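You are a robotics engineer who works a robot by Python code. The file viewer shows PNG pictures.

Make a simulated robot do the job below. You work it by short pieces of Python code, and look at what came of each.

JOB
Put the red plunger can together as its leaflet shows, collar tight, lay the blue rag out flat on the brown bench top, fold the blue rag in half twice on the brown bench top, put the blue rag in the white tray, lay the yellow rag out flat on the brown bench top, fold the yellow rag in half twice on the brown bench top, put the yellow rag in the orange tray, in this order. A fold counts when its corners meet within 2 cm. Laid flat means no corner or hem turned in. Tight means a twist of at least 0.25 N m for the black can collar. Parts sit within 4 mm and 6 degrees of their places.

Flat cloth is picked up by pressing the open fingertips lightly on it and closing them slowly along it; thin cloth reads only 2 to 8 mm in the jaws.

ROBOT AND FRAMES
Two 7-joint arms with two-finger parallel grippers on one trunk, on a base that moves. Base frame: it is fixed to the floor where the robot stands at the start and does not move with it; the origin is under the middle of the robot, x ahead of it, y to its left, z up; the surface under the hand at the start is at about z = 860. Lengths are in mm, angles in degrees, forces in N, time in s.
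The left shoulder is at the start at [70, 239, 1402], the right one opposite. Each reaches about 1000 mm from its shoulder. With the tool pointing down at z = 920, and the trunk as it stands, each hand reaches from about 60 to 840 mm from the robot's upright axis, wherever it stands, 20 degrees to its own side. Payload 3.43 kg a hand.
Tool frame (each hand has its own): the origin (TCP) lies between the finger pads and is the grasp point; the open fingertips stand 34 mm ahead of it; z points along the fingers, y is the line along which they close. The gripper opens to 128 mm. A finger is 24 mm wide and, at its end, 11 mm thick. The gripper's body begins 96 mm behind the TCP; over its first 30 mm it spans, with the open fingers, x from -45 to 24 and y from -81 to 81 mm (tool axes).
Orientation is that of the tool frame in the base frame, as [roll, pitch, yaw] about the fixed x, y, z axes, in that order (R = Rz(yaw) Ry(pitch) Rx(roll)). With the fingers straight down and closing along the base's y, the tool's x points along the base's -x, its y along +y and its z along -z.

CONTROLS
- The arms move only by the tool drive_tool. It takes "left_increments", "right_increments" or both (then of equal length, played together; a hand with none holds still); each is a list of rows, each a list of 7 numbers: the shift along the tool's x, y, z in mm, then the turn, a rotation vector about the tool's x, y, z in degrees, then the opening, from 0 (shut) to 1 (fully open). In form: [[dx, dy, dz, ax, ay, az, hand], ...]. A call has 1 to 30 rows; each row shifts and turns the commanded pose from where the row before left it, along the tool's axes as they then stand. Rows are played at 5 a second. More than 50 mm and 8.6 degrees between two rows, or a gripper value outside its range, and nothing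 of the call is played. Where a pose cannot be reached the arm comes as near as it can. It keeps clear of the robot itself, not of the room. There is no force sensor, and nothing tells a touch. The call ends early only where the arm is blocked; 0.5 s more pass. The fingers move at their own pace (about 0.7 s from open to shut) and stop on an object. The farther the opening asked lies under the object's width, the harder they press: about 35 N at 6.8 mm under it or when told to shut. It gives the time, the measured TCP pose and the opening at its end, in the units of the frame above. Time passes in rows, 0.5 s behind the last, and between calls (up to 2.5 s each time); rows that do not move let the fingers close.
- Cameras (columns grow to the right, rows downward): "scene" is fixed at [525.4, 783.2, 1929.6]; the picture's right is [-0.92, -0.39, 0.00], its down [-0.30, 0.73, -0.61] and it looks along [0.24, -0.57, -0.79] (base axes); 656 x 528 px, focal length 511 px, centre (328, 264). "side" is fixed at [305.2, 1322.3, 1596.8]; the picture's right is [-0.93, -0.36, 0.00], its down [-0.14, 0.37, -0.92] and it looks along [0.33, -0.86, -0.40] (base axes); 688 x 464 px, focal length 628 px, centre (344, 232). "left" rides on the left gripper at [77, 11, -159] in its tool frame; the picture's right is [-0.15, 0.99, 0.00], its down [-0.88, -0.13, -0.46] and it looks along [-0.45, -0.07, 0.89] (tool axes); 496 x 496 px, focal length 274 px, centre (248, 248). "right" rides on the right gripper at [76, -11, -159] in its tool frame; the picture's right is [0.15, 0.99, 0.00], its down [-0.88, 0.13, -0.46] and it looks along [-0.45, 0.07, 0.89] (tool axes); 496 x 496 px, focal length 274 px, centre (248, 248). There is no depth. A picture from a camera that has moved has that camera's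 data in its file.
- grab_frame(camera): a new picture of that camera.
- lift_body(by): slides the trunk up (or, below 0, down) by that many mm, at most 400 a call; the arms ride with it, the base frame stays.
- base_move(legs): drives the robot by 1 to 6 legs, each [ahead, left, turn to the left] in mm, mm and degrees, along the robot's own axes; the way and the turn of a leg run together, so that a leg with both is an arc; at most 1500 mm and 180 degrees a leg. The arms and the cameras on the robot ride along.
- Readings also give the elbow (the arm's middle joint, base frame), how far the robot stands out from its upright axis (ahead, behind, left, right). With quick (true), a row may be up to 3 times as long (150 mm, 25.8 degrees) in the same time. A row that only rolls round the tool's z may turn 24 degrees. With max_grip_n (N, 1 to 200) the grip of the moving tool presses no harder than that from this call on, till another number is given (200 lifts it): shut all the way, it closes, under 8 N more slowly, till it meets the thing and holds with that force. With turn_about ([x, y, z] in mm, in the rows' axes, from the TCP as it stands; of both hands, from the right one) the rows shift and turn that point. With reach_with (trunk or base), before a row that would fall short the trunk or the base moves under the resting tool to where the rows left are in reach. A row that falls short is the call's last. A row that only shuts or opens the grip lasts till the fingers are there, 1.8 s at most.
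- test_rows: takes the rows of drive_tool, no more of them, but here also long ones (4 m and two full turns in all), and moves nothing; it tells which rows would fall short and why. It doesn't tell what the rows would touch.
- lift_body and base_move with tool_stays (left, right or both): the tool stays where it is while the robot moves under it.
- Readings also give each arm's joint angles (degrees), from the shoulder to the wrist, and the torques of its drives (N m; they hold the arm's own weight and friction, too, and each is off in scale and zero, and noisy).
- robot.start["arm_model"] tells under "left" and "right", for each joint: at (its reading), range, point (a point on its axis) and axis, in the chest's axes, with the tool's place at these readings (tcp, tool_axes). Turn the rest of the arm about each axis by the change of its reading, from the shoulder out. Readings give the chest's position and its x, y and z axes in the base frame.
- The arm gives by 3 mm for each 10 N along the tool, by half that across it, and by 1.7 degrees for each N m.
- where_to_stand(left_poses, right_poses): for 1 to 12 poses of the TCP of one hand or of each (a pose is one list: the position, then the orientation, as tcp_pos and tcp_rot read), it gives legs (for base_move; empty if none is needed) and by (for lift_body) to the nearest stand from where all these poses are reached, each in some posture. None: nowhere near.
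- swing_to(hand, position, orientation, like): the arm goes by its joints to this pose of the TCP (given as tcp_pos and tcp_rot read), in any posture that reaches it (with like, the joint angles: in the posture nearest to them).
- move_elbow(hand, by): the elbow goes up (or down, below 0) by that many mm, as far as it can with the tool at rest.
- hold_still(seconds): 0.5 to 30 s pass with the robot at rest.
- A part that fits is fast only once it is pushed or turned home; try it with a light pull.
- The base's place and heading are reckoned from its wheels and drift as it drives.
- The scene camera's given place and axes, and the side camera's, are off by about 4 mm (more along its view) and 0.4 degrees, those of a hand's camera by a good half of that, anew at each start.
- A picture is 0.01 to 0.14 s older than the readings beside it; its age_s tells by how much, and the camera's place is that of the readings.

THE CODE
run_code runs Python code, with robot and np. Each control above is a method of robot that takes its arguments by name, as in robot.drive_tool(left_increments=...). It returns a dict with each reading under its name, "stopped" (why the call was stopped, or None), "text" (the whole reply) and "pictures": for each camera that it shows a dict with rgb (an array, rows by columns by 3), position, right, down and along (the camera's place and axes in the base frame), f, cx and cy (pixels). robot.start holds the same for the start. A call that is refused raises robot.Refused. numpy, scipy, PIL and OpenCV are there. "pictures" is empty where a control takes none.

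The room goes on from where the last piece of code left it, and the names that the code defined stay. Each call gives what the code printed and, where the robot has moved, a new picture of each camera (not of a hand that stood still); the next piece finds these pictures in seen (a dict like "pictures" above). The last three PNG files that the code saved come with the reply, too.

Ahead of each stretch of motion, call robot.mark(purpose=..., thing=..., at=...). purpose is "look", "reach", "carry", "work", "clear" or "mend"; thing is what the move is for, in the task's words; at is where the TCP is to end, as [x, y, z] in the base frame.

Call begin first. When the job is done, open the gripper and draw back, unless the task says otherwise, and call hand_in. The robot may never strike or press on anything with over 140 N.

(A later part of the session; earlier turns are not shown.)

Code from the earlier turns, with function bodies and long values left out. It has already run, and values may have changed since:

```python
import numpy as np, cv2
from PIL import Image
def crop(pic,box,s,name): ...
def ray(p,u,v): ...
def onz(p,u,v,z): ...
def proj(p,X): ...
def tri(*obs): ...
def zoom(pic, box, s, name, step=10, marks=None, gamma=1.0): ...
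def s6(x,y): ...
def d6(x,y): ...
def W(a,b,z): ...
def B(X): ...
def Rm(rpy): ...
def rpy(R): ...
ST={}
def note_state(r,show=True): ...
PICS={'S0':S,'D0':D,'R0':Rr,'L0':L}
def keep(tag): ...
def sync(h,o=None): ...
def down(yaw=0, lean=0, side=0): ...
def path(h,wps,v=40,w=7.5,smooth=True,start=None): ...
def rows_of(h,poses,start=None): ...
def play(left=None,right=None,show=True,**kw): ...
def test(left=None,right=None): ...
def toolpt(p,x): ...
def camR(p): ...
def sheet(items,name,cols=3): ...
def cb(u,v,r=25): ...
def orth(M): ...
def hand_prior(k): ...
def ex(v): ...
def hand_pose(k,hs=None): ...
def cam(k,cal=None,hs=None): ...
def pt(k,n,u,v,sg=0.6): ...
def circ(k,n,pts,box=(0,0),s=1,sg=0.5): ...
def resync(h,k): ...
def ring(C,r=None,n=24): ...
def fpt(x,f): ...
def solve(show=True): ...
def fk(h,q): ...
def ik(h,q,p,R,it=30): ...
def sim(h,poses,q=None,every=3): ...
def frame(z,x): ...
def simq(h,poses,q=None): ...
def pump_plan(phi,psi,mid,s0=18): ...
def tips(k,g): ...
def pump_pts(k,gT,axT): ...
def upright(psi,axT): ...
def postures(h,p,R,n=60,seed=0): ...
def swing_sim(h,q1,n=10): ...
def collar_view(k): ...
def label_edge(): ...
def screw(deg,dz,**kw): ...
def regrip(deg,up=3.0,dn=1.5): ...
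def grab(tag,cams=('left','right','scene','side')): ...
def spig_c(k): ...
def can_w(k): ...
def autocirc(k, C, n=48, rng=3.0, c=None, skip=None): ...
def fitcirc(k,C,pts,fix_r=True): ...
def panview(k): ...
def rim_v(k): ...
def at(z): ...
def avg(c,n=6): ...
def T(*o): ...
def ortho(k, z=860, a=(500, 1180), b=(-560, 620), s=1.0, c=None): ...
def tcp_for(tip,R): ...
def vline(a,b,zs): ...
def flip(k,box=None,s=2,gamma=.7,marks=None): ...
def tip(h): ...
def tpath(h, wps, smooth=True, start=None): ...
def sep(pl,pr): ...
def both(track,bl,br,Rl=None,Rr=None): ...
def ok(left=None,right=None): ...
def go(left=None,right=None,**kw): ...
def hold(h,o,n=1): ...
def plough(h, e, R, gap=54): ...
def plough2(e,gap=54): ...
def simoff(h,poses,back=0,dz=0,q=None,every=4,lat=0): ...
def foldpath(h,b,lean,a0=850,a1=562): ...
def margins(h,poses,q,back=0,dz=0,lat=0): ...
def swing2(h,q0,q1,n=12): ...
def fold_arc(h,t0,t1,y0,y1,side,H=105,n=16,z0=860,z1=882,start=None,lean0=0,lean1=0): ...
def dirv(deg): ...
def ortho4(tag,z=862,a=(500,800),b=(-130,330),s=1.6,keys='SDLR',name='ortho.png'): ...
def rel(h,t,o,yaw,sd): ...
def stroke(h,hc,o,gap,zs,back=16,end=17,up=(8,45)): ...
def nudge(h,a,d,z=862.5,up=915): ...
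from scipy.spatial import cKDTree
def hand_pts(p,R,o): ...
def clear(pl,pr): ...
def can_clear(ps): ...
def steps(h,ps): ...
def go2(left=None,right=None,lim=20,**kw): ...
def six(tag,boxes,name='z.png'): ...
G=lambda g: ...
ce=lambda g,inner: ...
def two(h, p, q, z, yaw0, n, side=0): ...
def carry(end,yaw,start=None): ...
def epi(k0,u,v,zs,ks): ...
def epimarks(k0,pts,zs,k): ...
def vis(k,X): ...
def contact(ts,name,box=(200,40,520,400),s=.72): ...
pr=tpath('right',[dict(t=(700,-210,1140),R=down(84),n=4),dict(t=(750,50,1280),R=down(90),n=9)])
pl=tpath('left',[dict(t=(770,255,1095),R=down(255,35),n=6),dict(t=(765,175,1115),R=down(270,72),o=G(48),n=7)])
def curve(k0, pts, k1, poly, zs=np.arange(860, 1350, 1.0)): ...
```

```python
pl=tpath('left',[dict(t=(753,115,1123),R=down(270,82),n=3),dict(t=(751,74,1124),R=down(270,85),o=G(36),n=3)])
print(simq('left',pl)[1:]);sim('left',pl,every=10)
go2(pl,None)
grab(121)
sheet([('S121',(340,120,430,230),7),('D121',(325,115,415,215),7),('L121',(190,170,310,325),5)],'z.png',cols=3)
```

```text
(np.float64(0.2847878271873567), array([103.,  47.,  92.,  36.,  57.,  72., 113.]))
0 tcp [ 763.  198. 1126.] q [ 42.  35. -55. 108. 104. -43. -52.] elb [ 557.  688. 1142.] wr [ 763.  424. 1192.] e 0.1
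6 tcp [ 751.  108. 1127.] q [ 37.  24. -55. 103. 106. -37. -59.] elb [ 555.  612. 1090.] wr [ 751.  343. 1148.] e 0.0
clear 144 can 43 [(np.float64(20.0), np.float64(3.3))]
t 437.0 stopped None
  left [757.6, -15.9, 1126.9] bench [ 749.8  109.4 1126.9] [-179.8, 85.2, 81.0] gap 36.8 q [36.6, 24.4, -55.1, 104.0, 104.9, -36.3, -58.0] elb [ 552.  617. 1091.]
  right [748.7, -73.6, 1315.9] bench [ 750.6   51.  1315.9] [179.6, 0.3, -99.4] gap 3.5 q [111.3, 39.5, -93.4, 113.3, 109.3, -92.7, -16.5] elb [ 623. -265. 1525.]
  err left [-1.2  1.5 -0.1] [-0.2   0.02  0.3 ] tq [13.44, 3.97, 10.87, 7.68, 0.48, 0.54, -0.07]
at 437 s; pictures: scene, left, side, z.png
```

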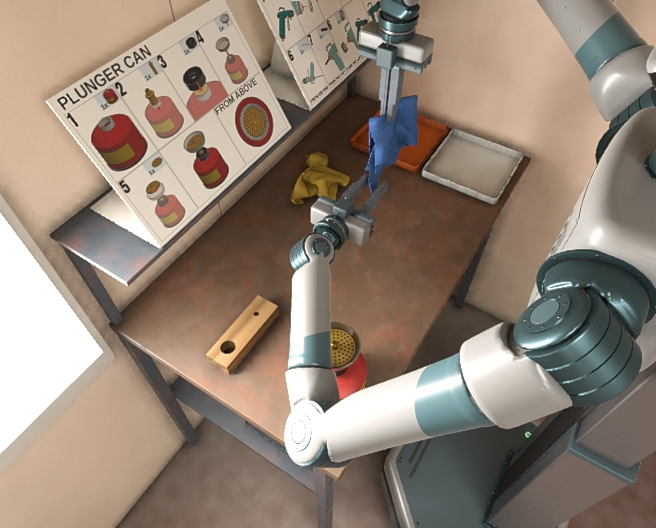

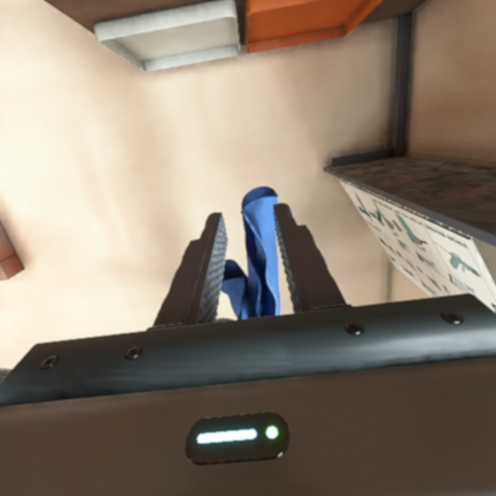

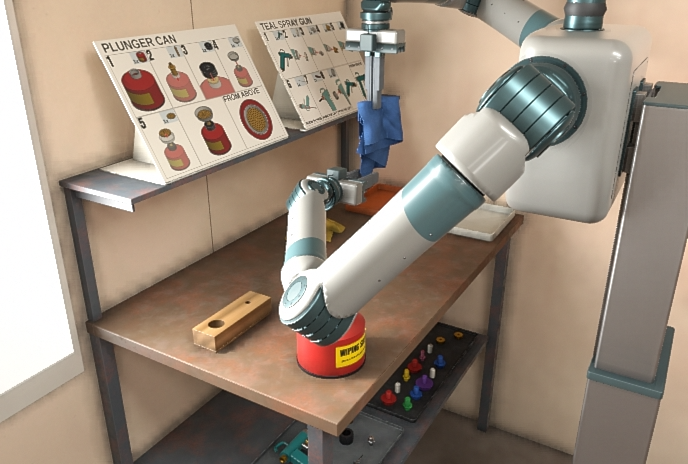

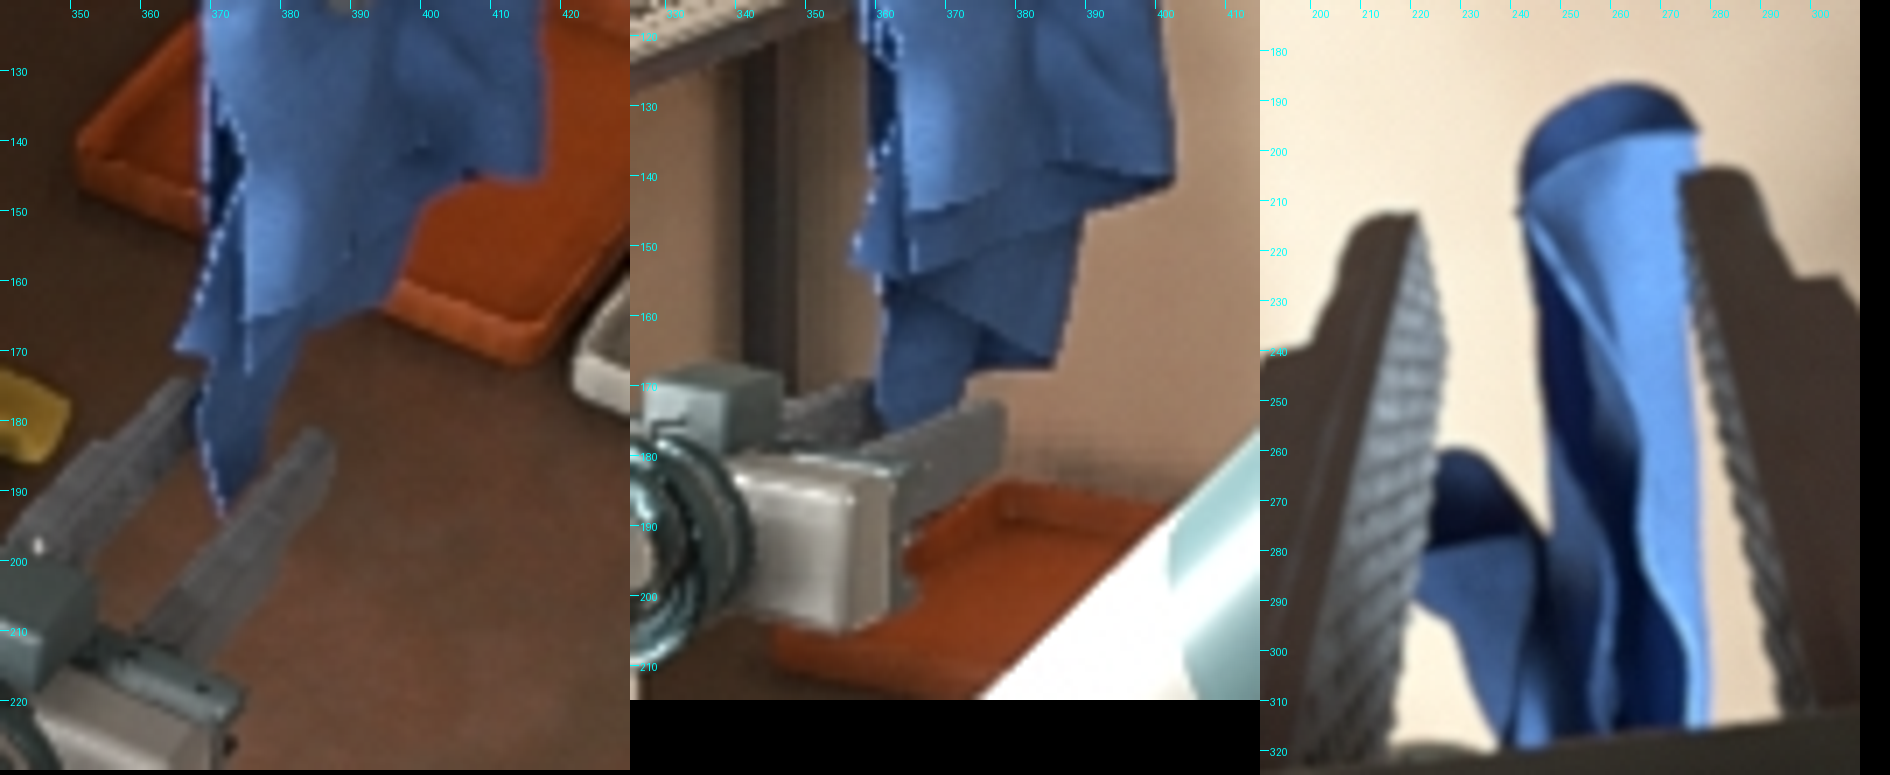

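```python
pl=tpath('left',[dict(t=(752,74,1124.5),o=0,n=1)],smooth=False)
go2(pl,None)
assert ST['left_finger_gap']>0.3 or print('thin?') is None
pl=tpath('left',[dict(t=(752,85,1165),R=down(270,60),n=4),dict(t=(752,110,1235),R=down(270,22),n=5)])
pr=tpath('right',[dict(t=(750,-5,1275),n=4),dict(t=(750,-62,1215),R=down(90,20),n=5)])
sim('left',pl,every=2);print(clear(pl,pr),[round(np.linalg.norm(a[0]+34*a[1][:,2]-b[0]-34*b[1][:,2])) for a,b in zip(pl,pr)],steps('left',pl))
```

```text
clear 143 can 72 [(np.float64(1.1), np.float64(0.0))]
t 437.9 stopped None
  left [760.1, -15.5, 1127.0] bench [ 752.2  110.2 1127. ] [-179.2, 84.9, 81.5] gap 2.1 q [36.7, 24.5, -55.0, 104.0, 105.0, -36.4, -58.0] elb [ 552.  617. 1091.]
  right [748.7, -73.6, 1315.9] bench [ 750.6   51.  1315.9] [179.6, 0.3, -99.4] gap 3.5 q [111.3, 39.5, -93.4, 113.3, 109.3, -92.7, -16.5] elb [ 623. -265. 1525.]
  err left [ 0.2  2.3 -0.5] [0.1  0.07 0.2 ] tq [14.04, 3.75, 11.14, 7.43, 0.49, 0.39, -0.06]
0 tcp [ 752.  109. 1134.] q [ 40.  25. -57. 105. 102. -36. -52.] elb [ 570.  621. 1107.] wr [ 752.  343. 1168.] e 0.0
2 tcp [ 752.  113. 1162.] q [ 53.  28. -65. 110.  88. -40. -29.] elb [ 621.  638. 1175.] wr [ 752.  334. 1245.] e 0.1
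4 tcp [ 752.  116. 1191.] q [ 64.  27. -69. 113.  83. -51. -13.] elb [ 662.  626. 1237.] wr [ 752.  312. 1322.] e 0.1
6 tcp [ 752.  120. 1226.] q [ 76.  22. -71. 112.  85. -66.  -4.] elb [ 698.  596. 1312.] wr [ 752.  275. 1404.] e 0.0
8 tcp [ 752.  122. 1259.] q [ 86.  16. -74. 106.  91. -79.   0.] elb [ 720.  550. 1384.] wr [ 752.  225. 1471.] e 0.0
9 tcp [ 752.  123. 1266.] q [ 89.  14. -75. 105.  92. -82.   1.] elb [ 723.  537. 1401.] wr [ 752.  211. 1485.] e 0.0
[139, 131, 125, 123, 118, 113, 116, 126, 141, 150] [153, 147, 143, 142, 138, 135, 139, 149, 164, 173] (np.float64(17.7), np.float64(7.6))
at 438 s; pictures: scene, left, side
```

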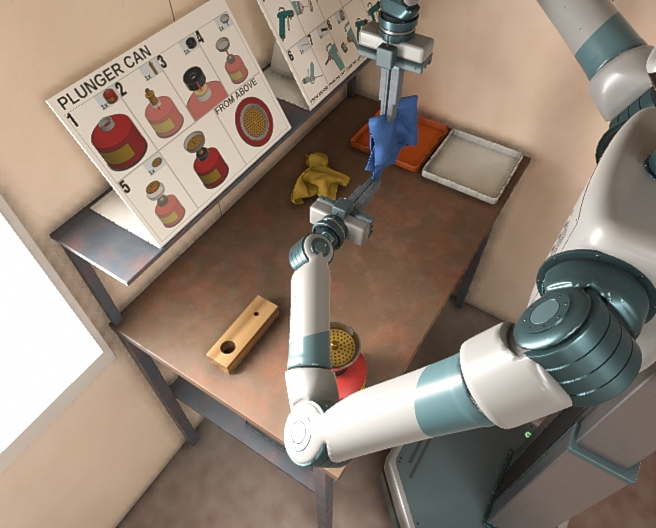

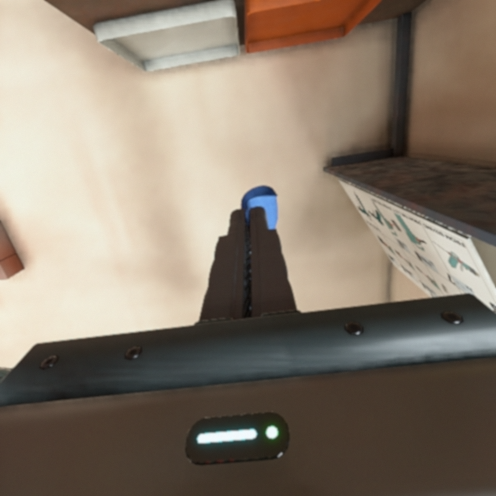

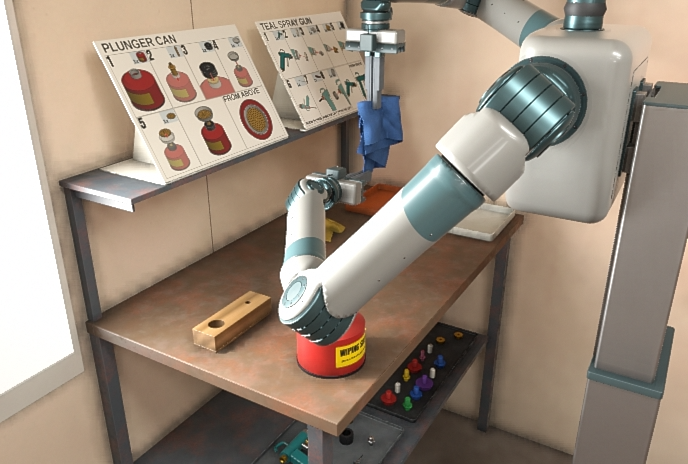

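```python
pl=tpath('left',[dict(t=(752,85,1165),R=down(270,60),n=4),dict(t=(752,104,1235),R=down(270,24),n=5)])
pr=tpath('right',[dict(t=(750,-5,1275),n=4),dict(t=(750,-46,1210),R=down(90,22),n=5)])
pl+=tpath('left',[dict(t=(752,104,1240),R=down(270,20),n=2),dict(t=(756,130,1290),R=down(270,8),n=5),dict(t=(758,135,1295),R=down(270,6),n=3)],start=pl[-1])
pr+=tpath('right',[dict(t=(750,-48,1203),R=down(90,26),o=G(48),n=2),dict(t=(755,-105,1130),R=down(90,52),n=4),dict(t=(760,-70,1020),R=down(90,72),n=4)],start=pr[-1])
print(simq('left',pl)[1:],simq('right',pr)[1:]);sim('right',pr,every=4)
go2(pl,pr)
grab(122)
sheet([('L122',(0,0,496,496),1.9),('R122',(0,0,496,496),1.9)],'z.png',cols=2)
```

```text
(np.float64(0.23260269370895664), array([ 70.,  31.,  70.,  31.,  62.,  18., 120.])) (np.float64(0.2994373484022076), array([59., 63., 53., 29.,  4., 21., 58.]))
0 tcp [ 750.   43. 1313.] q [111.  40. -94. 113. 109. -93. -17.] elb [ 621. -268. 1523.] wr [ 750.   43. 1549.] e 0.1
4 tcp [ 750.  -10. 1302.] q [110.  48. -94. 115. 107. -92. -23.] elb [ 588. -314. 1503.] wr [ 750.  -20. 1538.] e 0.0
8 tcp [ 750.  -53. 1248.] q [100.  62. -91. 115. 109. -79. -38.] elb [ 521. -380. 1439.] wr [ 750. -133. 1470.] e 0.0
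12 tcp [ 751.  -72. 1224.] q [ 94.  67. -91. 112. 114. -72. -48.] elb [ 488. -400. 1414.] wr [ 751. -187. 1429.] e 0.0
16 tcp [ 756. -128. 1136.] q [ 74.  73. -89.  96. 141. -63. -89.] elb [ 443. -417. 1357.] wr [ 756. -320. 1273.] e 0.0
20 tcp [ 760. -102. 1030.] q [  53.   64.  -84.   80.  160.  -66. -114.] elb [ 473. -385. 1272.] wr [ 760. -327. 1103.] e 0.0
clear 105 can 89 [(np.float64(17.4), np.float64(7.2)), (np.float64(31.2), np.float64(6.5))]
t 443.6 stopped None
  left [769.5, 13.8, 1328.2] bench [ 756.7  140.6 1328.2] [-179.9, 6.2, 80.7] gap 2.1 q [98.8, 8.3, -75.5, 95.6, 100.3, -98.4, 0.2] elb [ 720.  495. 1475.]
  right [734.1, -226.1, 1032.2] bench [ 761.3 -101.8 1032.2] [179.8, 72.2, -99.6] gap 48.4 q [49.8, 63.5, -77.8, 80.0, 156.9, -67.0, -112.0] elb [ 465. -383. 1266.]
  err left [-1.3  2.1 -0.6] [-0.2   0.1   0.19] tq [17.91, 3.33, 14.27, -0.3, 0.07, 0.04, -0.09]
  err right [1.3 0.5 1.7] [0.2  0.06 0.09] tq [19.1, 18.26, 8.59, 1.88, 0.65, -0.23, -0.04]
at 446 s; pictures: scene, right, left, side, z.png
```

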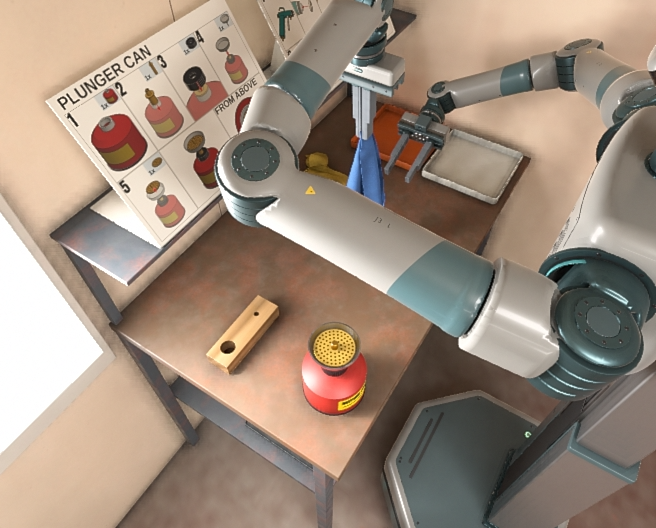

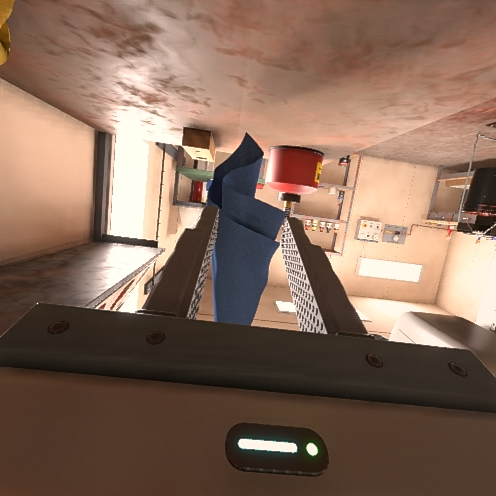

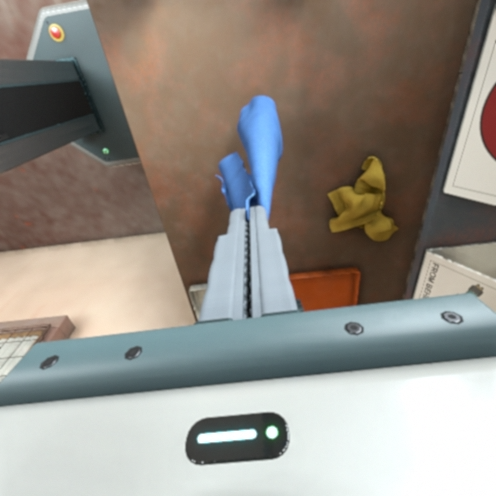

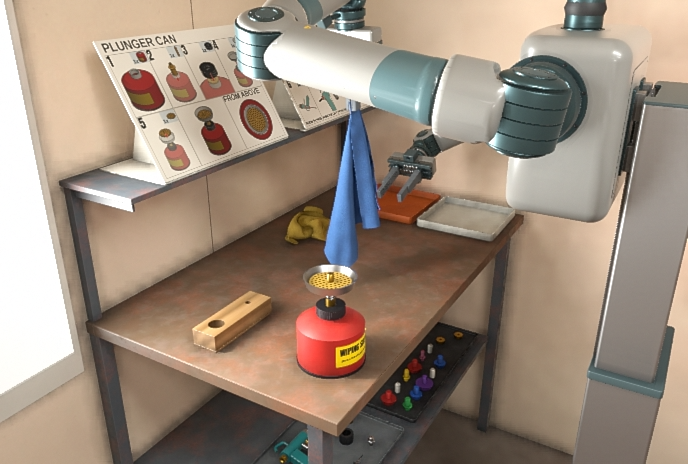

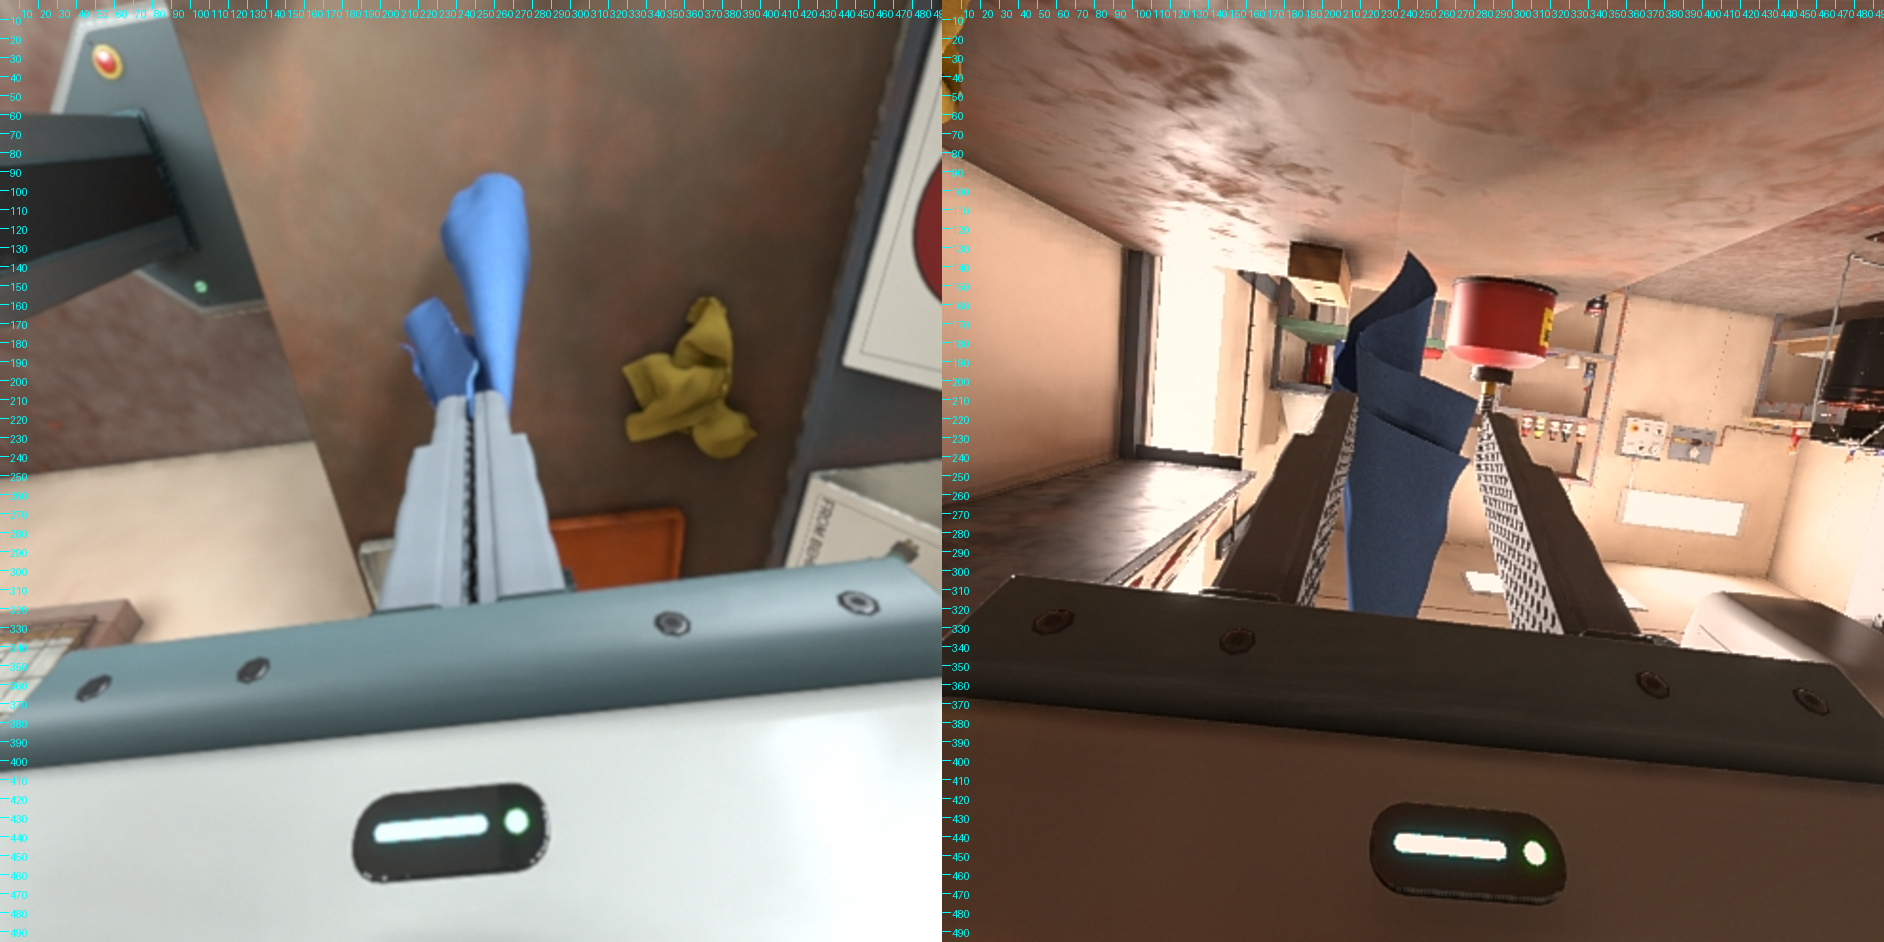

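```python
ims=[zoom(PICS['D122'],(315,100,395,275),6,None,gamma=.8),zoom(PICS['R122'],(195,120,295,330),5,None,gamma=.5).rotate(180),zoom(PICS['L122'],(200,85,290,230),7,None),zoom(PICS['S122'],(340,130,400,215),5,None)]
o=Image.new('RGB',(sum(i.width for i in ims),1050));x=0
for i in ims:o.paste(i,(x,0));x+=i.width
o.save('z.png')
```

```text
at 446 s; pictures: z.png
```

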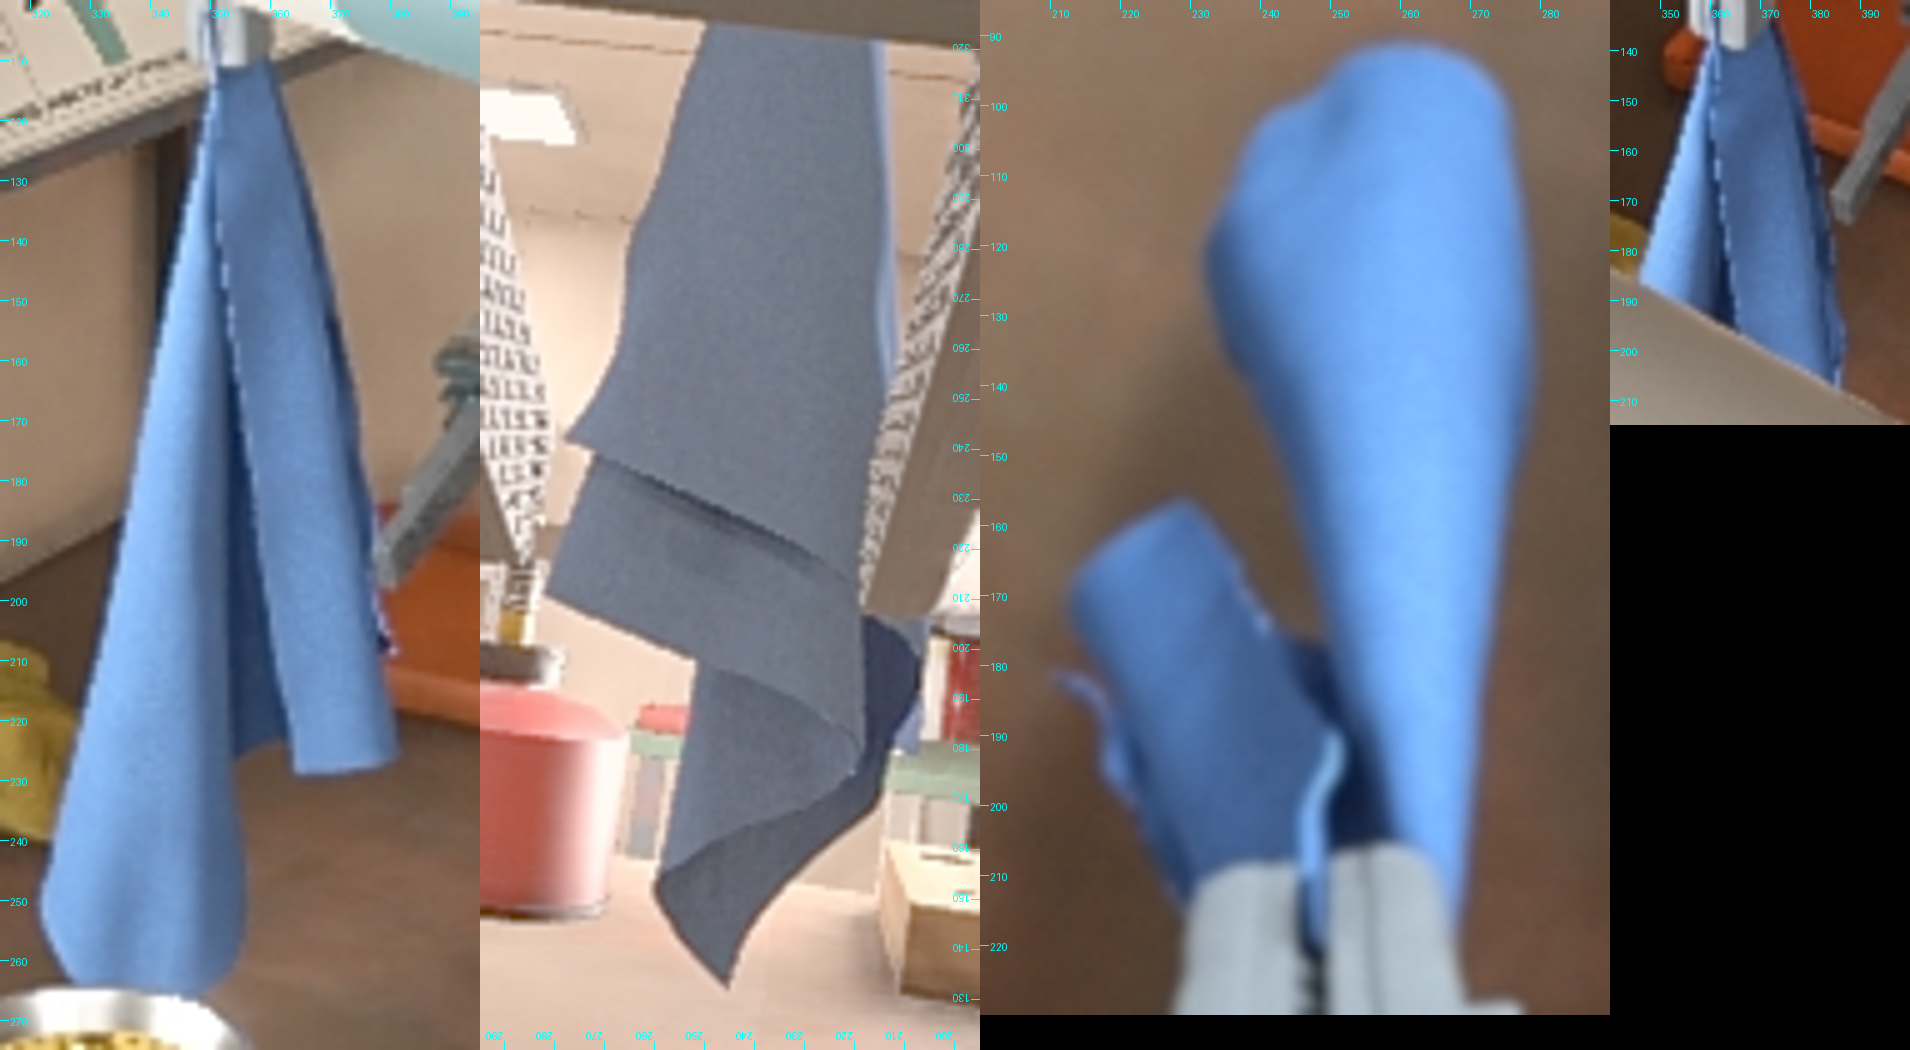

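```python
print('C4',T(('R122',277.8,242),('L122',210,181),('D122',381,208.5)))
print('C2',T(('L122',229,156),('D122',364,229)),'bend',T(('L122',212.5,170),('D122',381,226),('R122',281.5,211)))
print('bottom',T(('R122',245,132),('D122',345,290)))
print('side hem');curve('R122',[(272,250),(268,260),(266,275),(263,286),(257,305)],'D122',[(381,208.5),(378,200),(376,185),(374,165),(369,145),(364,125),(360,110)])
print('side hem L');curve('R122',[(272,250),(268,260),(266,275),(263,286)],'L122',[(210,181),(216,184),(218,190),(218,196),(222,200),(225,208)])
for u,v in[(265,235),(250,227.5),(235,221),(222,213)]:
    o,d=ray(cam('R122'),u,v);print((u,v),[B(o+d*t).round() for t in(290,310,330,350)])
```

```text
C4 (array([ 701.6,   96.8, 1054. ]), [8.8, 9.8, 1.8])
C2 (array([ 729.5,  119.4, 1005.8]), [6.0, 6.0]) bend (array([ 701.5,   99.4, 1010.2]), [8.8, 1.2, 9.7])
bottom (array([759.2, 199.4, 879.6]), [17.9, 17.9])
side hem
(272, 250) [ 719.6   75.  1059.1] 0.1 [379.  202.9]
(268, 260) [ 722.5   77.1 1073.4] 0.1 [377.7 197.4]
(266, 275) [ 720.4   88.2 1096.7] 0.2 [376.6 189.8]
(263, 286) [ 721.9   90.1 1113.3] 0.1 [375.8 183.4]
(257, 305) [ 726.3   88.8 1141.2] 0.0 [374.7 171.7]
side hem L
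(272, 250) [ 716.5   94.6 1062.1] 9.7 [224.9 180.2]
(268, 260) [ 719.1   99.4 1077.7] 10.1 [225.4 180.3]
(266, 275) [ 717.6  106.4 1101.3] 7.0 [222.5 181.4]
(263, 286) [ 718.5  112.9 1120. ] 5.9 [221.4 181.5]
(265, 235) [array([ 740.,   11., 1034.]), array([ 737.,   31., 1036.]), array([ 735.,   50., 1038.]), array([ 732.,   70., 1040.])]
(250, 227.5) [array([ 756.,   13., 1029.]), array([ 755.,   33., 1030.]), array([ 754.,   53., 1032.]), array([ 752.,   73., 1034.])]
(235, 221) [array([ 773.,   14., 1024.]), array([ 773.,   34., 1026.]), array([ 772.,   54., 1027.]), array([ 772.,   74., 1028.])]
(222, 213) [array([ 787.,   14., 1018.]), array([ 788.,   34., 1019.]), array([ 789.,   54., 1020.]), array([ 790.,   74., 1020.])]
at 446 s; pictures: none, as the robot has not moved
```

```python
grab(123)
ims=[zoom(PICS['D123'],(315,100,395,275),6,None,gamma=.8),zoom(PICS['R123'],(195,120,295,330),5,None,gamma=.5),zoom(PICS['L123'],(200,85,290,230),7,None),zoom(PICS['S123'],(340,130,400,215),5,None)]
o=Image.new('RGB',(sum(i.width for i in ims),1050));x=0
for i in ims:o.paste(i,(x,0));x+=i.width
o.save('z.png')
for k in ('R123','L123'):
    c=cam(k);p=PICS[k];print(k,np.array(c['position'])-np.array(p['position']),np.array(c['along'])-np.array(p['along']))
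print(proj(cam('R123'),W(636,444,859)),proj(cam('D123'),B(0*np.ones(3))*0+tip('left')))
```

```text
R123 [ 3.09623662  1.18555023 -2.97755233] [ 0.00038617 -0.00011316  0.00020306]
L123 [-1.60778239 -0.43819775 -1.18349586] [-0.00016604  0.00104629 -0.00055681]
[297.03179812 152.2635267 ] [354.10532544 109.15942974]
at 447 s; pictures: z.png
```

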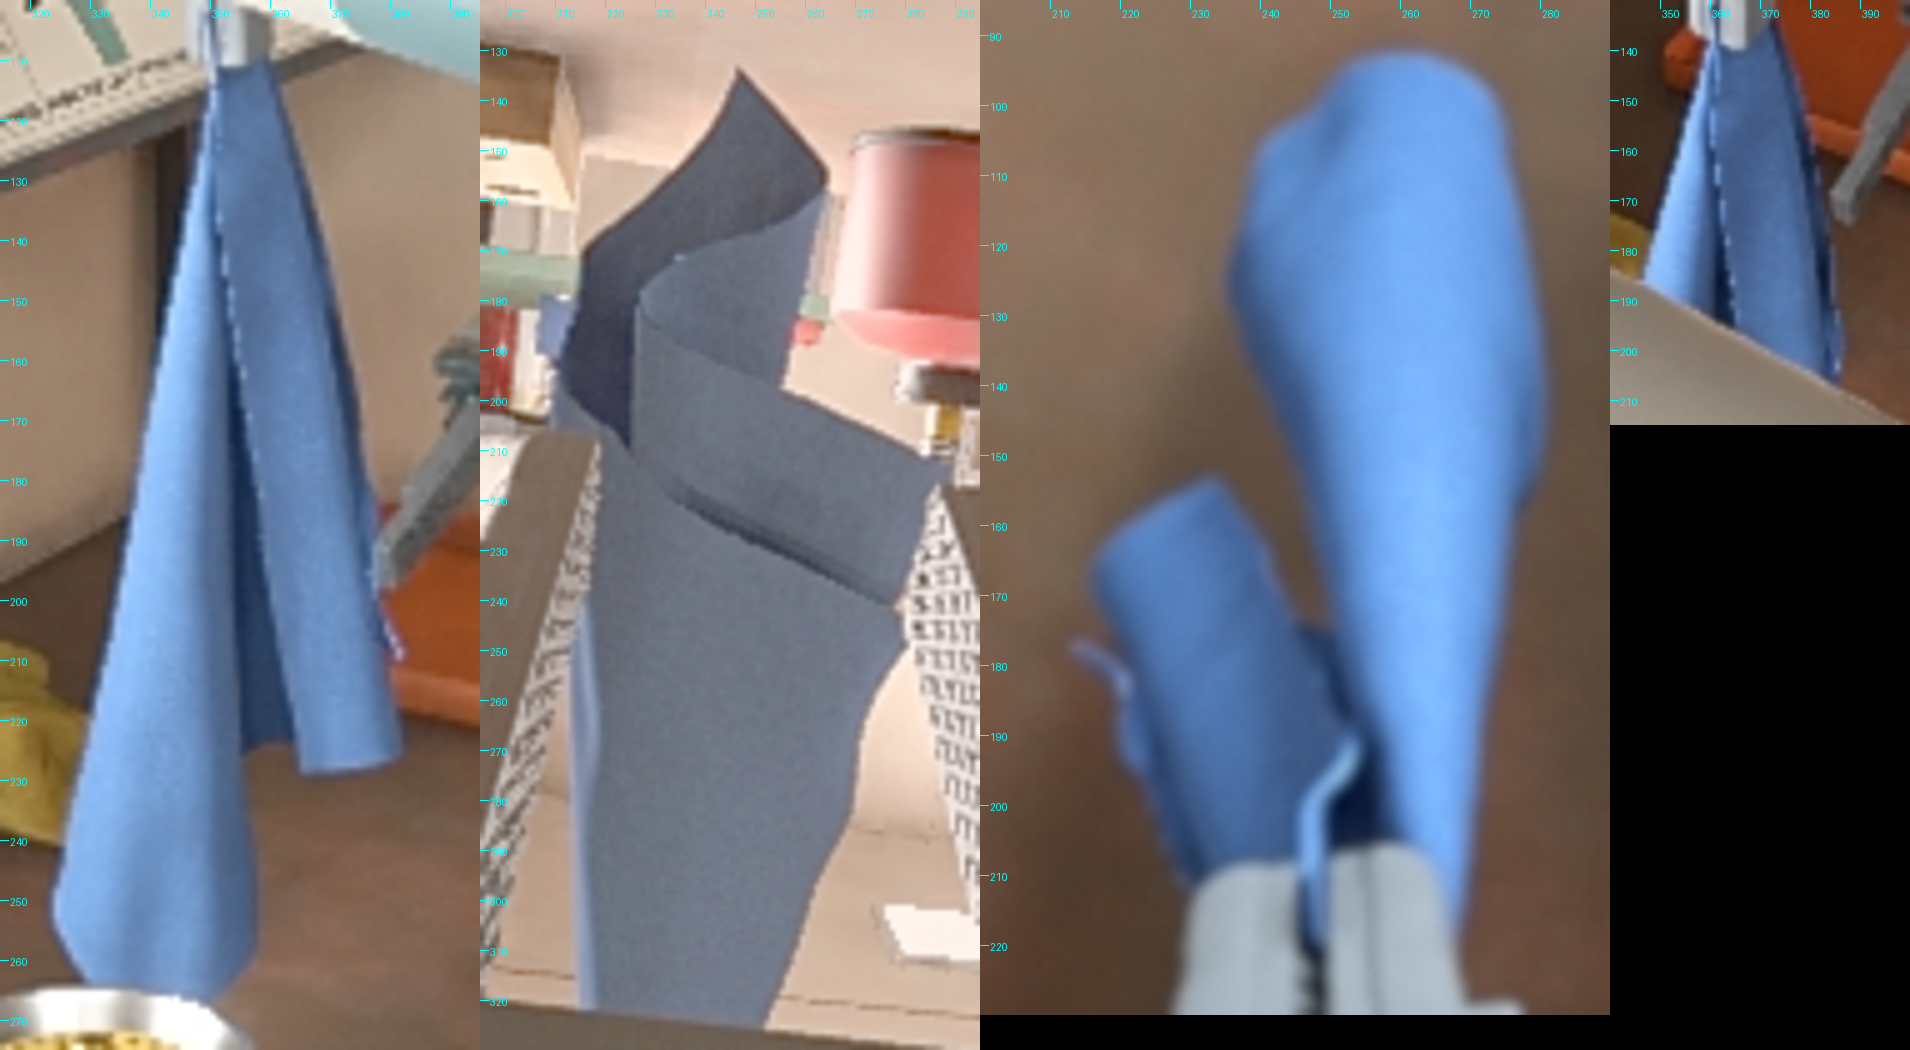

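```python
note_state(robot.hold_still(seconds=3),False)
grab(124)
def strip(ims,name='z.png'):
    o=Image.new('RGB',(sum(i.width for i in ims),max(i.height for i in ims)));x=0
    for i in ims:o.paste(i,(x,0));x+=i.width
    o.save(name)
strip([zoom(PICS['D124'],(315,100,395,275),6,None,gamma=.8),zoom(PICS['R124'],(195,120,295,330),5,None,gamma=.5),zoom(PICS['L124'],(200,85,290,230),7,None),zoom(PICS['S124'],(340,130,400,215),5,None)])
```

```text
at 450 s; pictures: scene, side, z.png
```

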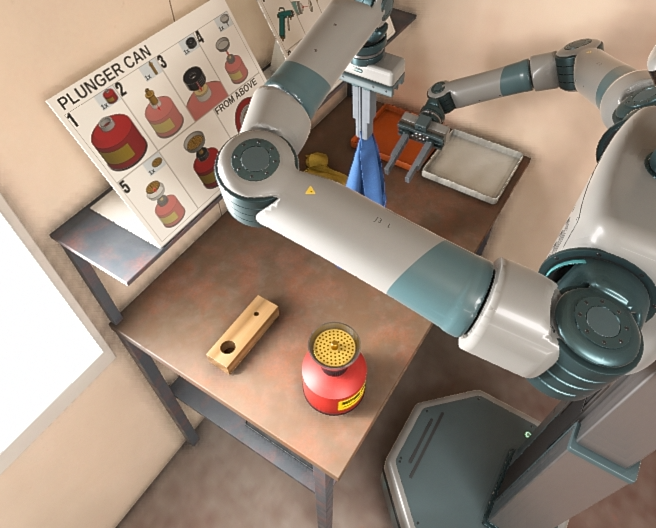

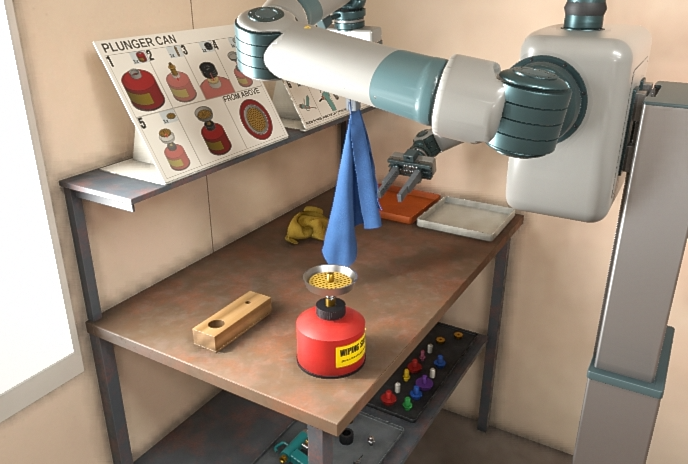

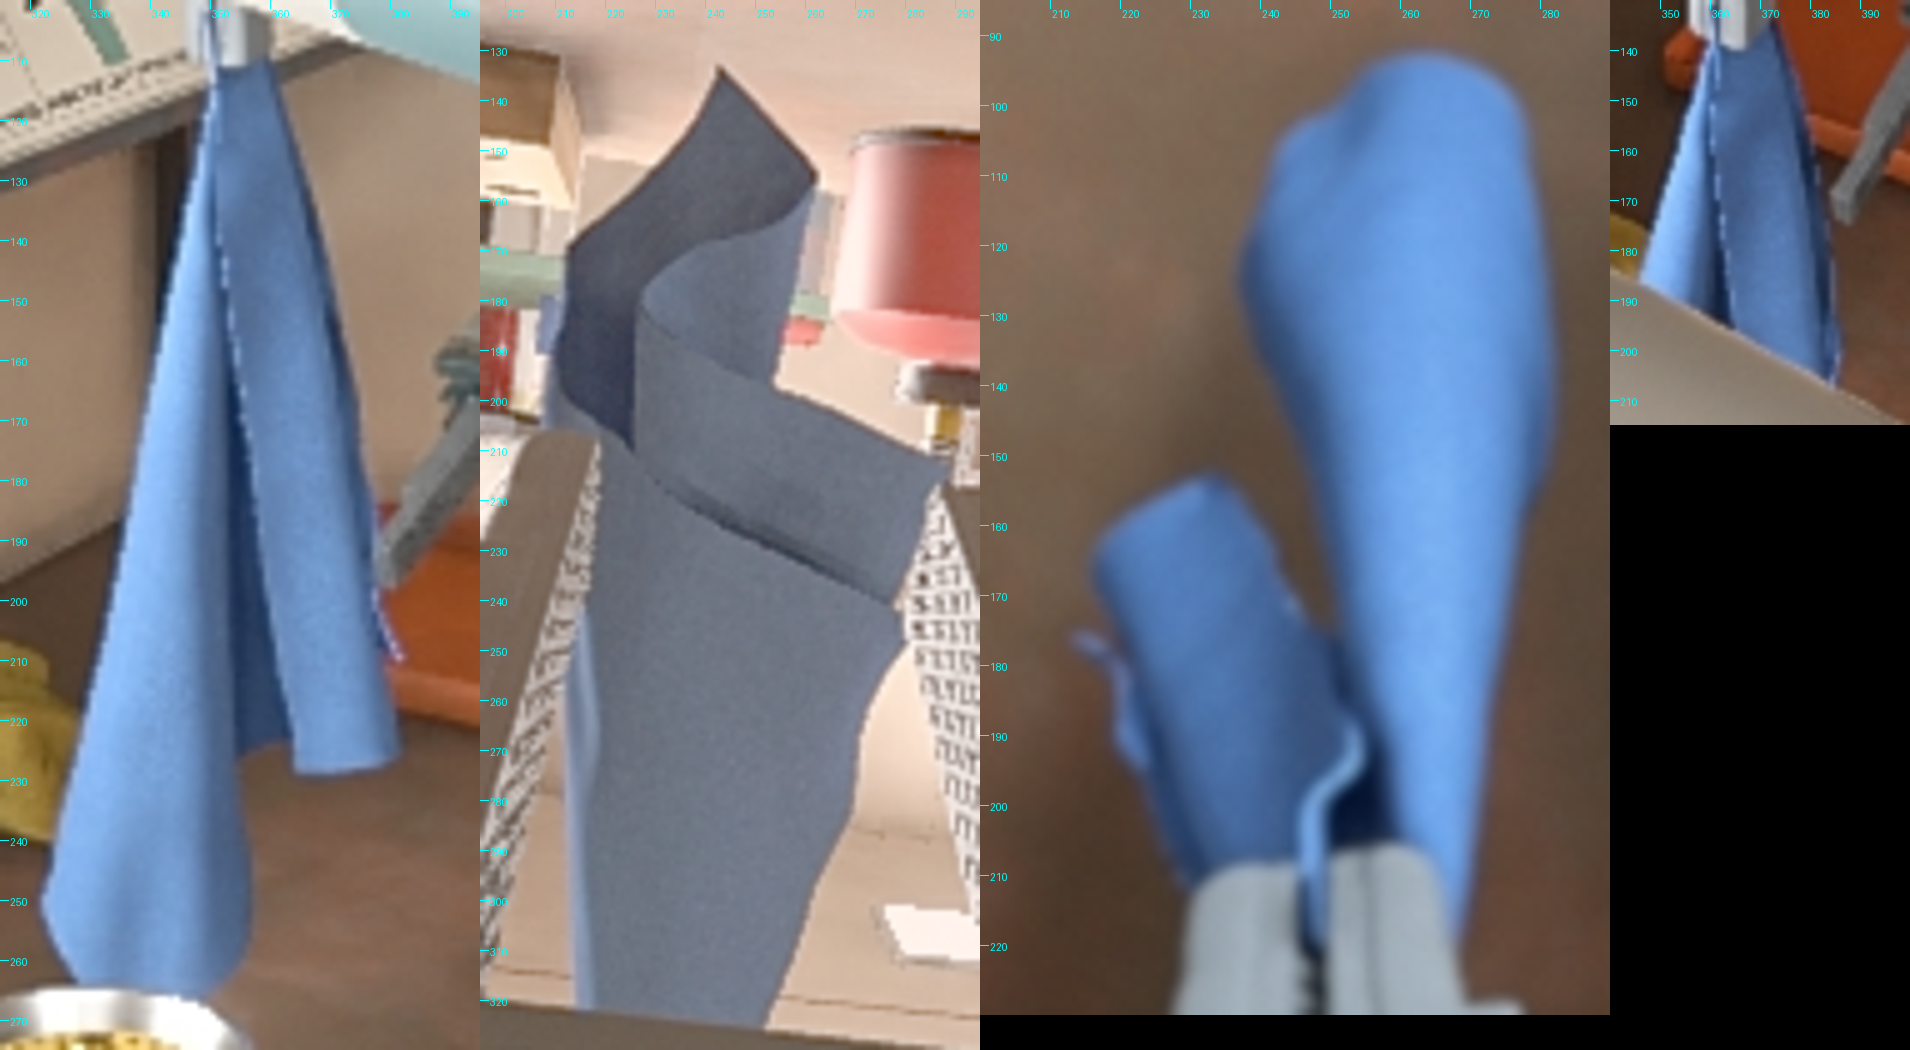

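```python
print('C4',T(('R124',283,245),('L124',213,176),('D124',381.7,209.7)),T(('L124',213,176),('D124',381.7,209.7)),T(('R124',283,245),('D124',381.7,209.7)))
print('C2',T(('L124',233,152.5),('D124',364,229)),'bend',T(('L124',216,165),('D124',381.5,226),('R124',289,212)))
print('side hem');curve('R124',[(279,251),(273,258),(270,275),(265,290),(258,310)],'D124',[(381.7,209.7),(378,200),(376,185),(374,165),(369,145),(364,125),(360,110)])
print('bottom hem');curve('R124',[(277,240),(265,234),(250,228),(235,220),(225,211)],'S124',[(0,0),(1,1)]) if 0 else None
X=W(*T(('R124',283,245),('D124',381.7,209.7))[0]);print(proj(cam('L124'),X))
for s in(-1,1): print(proj(cam('L124'),tips('L124',2)))
```

```text
C4 (array([ 699.5,  102. , 1054.4]), [1.4, 0.7, 0.8]) (array([ 698.7,  102. , 1054.6]), [0.1, 0.1]) (array([ 701.3,   97.5, 1053.2]), [0.7, 0.7])
C2 (array([ 733.5,  121.7, 1004.7]), [1.3, 1.3]) bend (array([ 699.3,  103.9, 1009.8]), [2.4, 3.7, 2.1])
side hem
(279, 251) [ 706.3   95.8 1062.4] 0.1 [380.1 205.3]
(273, 258) [ 713.7   92.3 1072.6] 0.0 [378.1 200.3]
(270, 275) [ 712.4  102.8 1099.6] 0.1 [376.8 191. ]
(265, 290) [ 716.3  102.2 1122.4] 0.1 [375.7 181.5]
(258, 310) [ 722.5   98.1 1152. ] 0.1 [374.4 168.6]
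bottom hem
[215.25366568 178.3072379 ]
[[249.83667537 236.88159746]
 [254.22802393 236.28611642]
 [245.25008295 208.40239327]
 [249.86480403 207.74311517]]
[[249.83667537 236.88159746]
 [254.22802393 236.28611642]
 [245.25008295 208.40239327]
 [249.86480403 207.74311517]]
at 450 s; pictures: none, as the robot has not moved
```

```python
pl=tpath('left',[dict(t=(760,135,1280),R=down(352,-20),n=12)])
print(simq('left',pl)[1:],steps('left',pl));sim('left',pl,every=6)
pr=tpath('right',[dict(t=(762,-45,1020),n=12)])
go2(pl,pr)
note_state(robot.hold_still(seconds=2),False)
grab(125)
strip([zoom(PICS['D125'],(310,100,400,275),5.6,None,gamma=.8),zoom(PICS['R125'],(195,110,305,330),4.6,None,gamma=.5),zoom(PICS['L125'],(170,120,330,330),4,None),zoom(PICS['S125'],(340,130,400,215),4,None)])
```

```text
(np.float64(0.2944068686185066), array([ 68.,  24.,  59.,  50.,  45.,  11., 105.])) (np.float64(2.0), np.float64(7.1))
0 tcp [ 758.  138. 1328.] q [ 99.   8. -76.  94. 101. -99.   2.] elb [ 722.  484. 1477.] wr [ 760.  159. 1563.] e 0.1
6 tcp [ 764.  134. 1320.] q [ 102.    3.  -83.   82.  110. -103.   37.] elb [ 719.  446. 1494.] wr [ 802.  124. 1553.] e 0.0
12 tcp [ 772.  133. 1312.] q [ 102.    1.  -88.   71.  119. -104.   67.] elb [ 718.  430. 1493.] wr [ 852.  122. 1534.] e 0.1
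clear 291 can 350 [(np.float64(2.0), np.float64(7.1)), (np.float64(2.1), np.float64(0.0))]
t 453.6 stopped None
  left [782.7, 6.6, 1312.5] bench [ 770.9  135.7 1312.5] [-179.9, -19.9, 162.5] gap 2.1 q [103.8, 1.1, -89.7, 72.8, 121.3, -102.5, 67.4] elb [ 714.  437. 1503.]
  right [738.4, -201.6, 1030.8] bench [ 761.5  -77.  1030.8] [179.6, 72.2, -99.7] gap 48.4 q [39.1, 60.8, -60.8, 82.9, 147.0, -66.8, -103.9] elb [ 448. -373. 1228.]
  err left [-0.6  2.3  0.6] [-0.11 -0.09  0.03] tq [19.31, 5.01, 13.4, -1.09, 0.28, -0.25, -0.01]
  err right [-0.5  0.4  0.3] [0.2  0.12 0.18] tq [17.85, 19.62, 8.88, 3.4, 0.67, -0.02, -0.02]
at 456 s; pictures: scene, right, left, side, z.png
```

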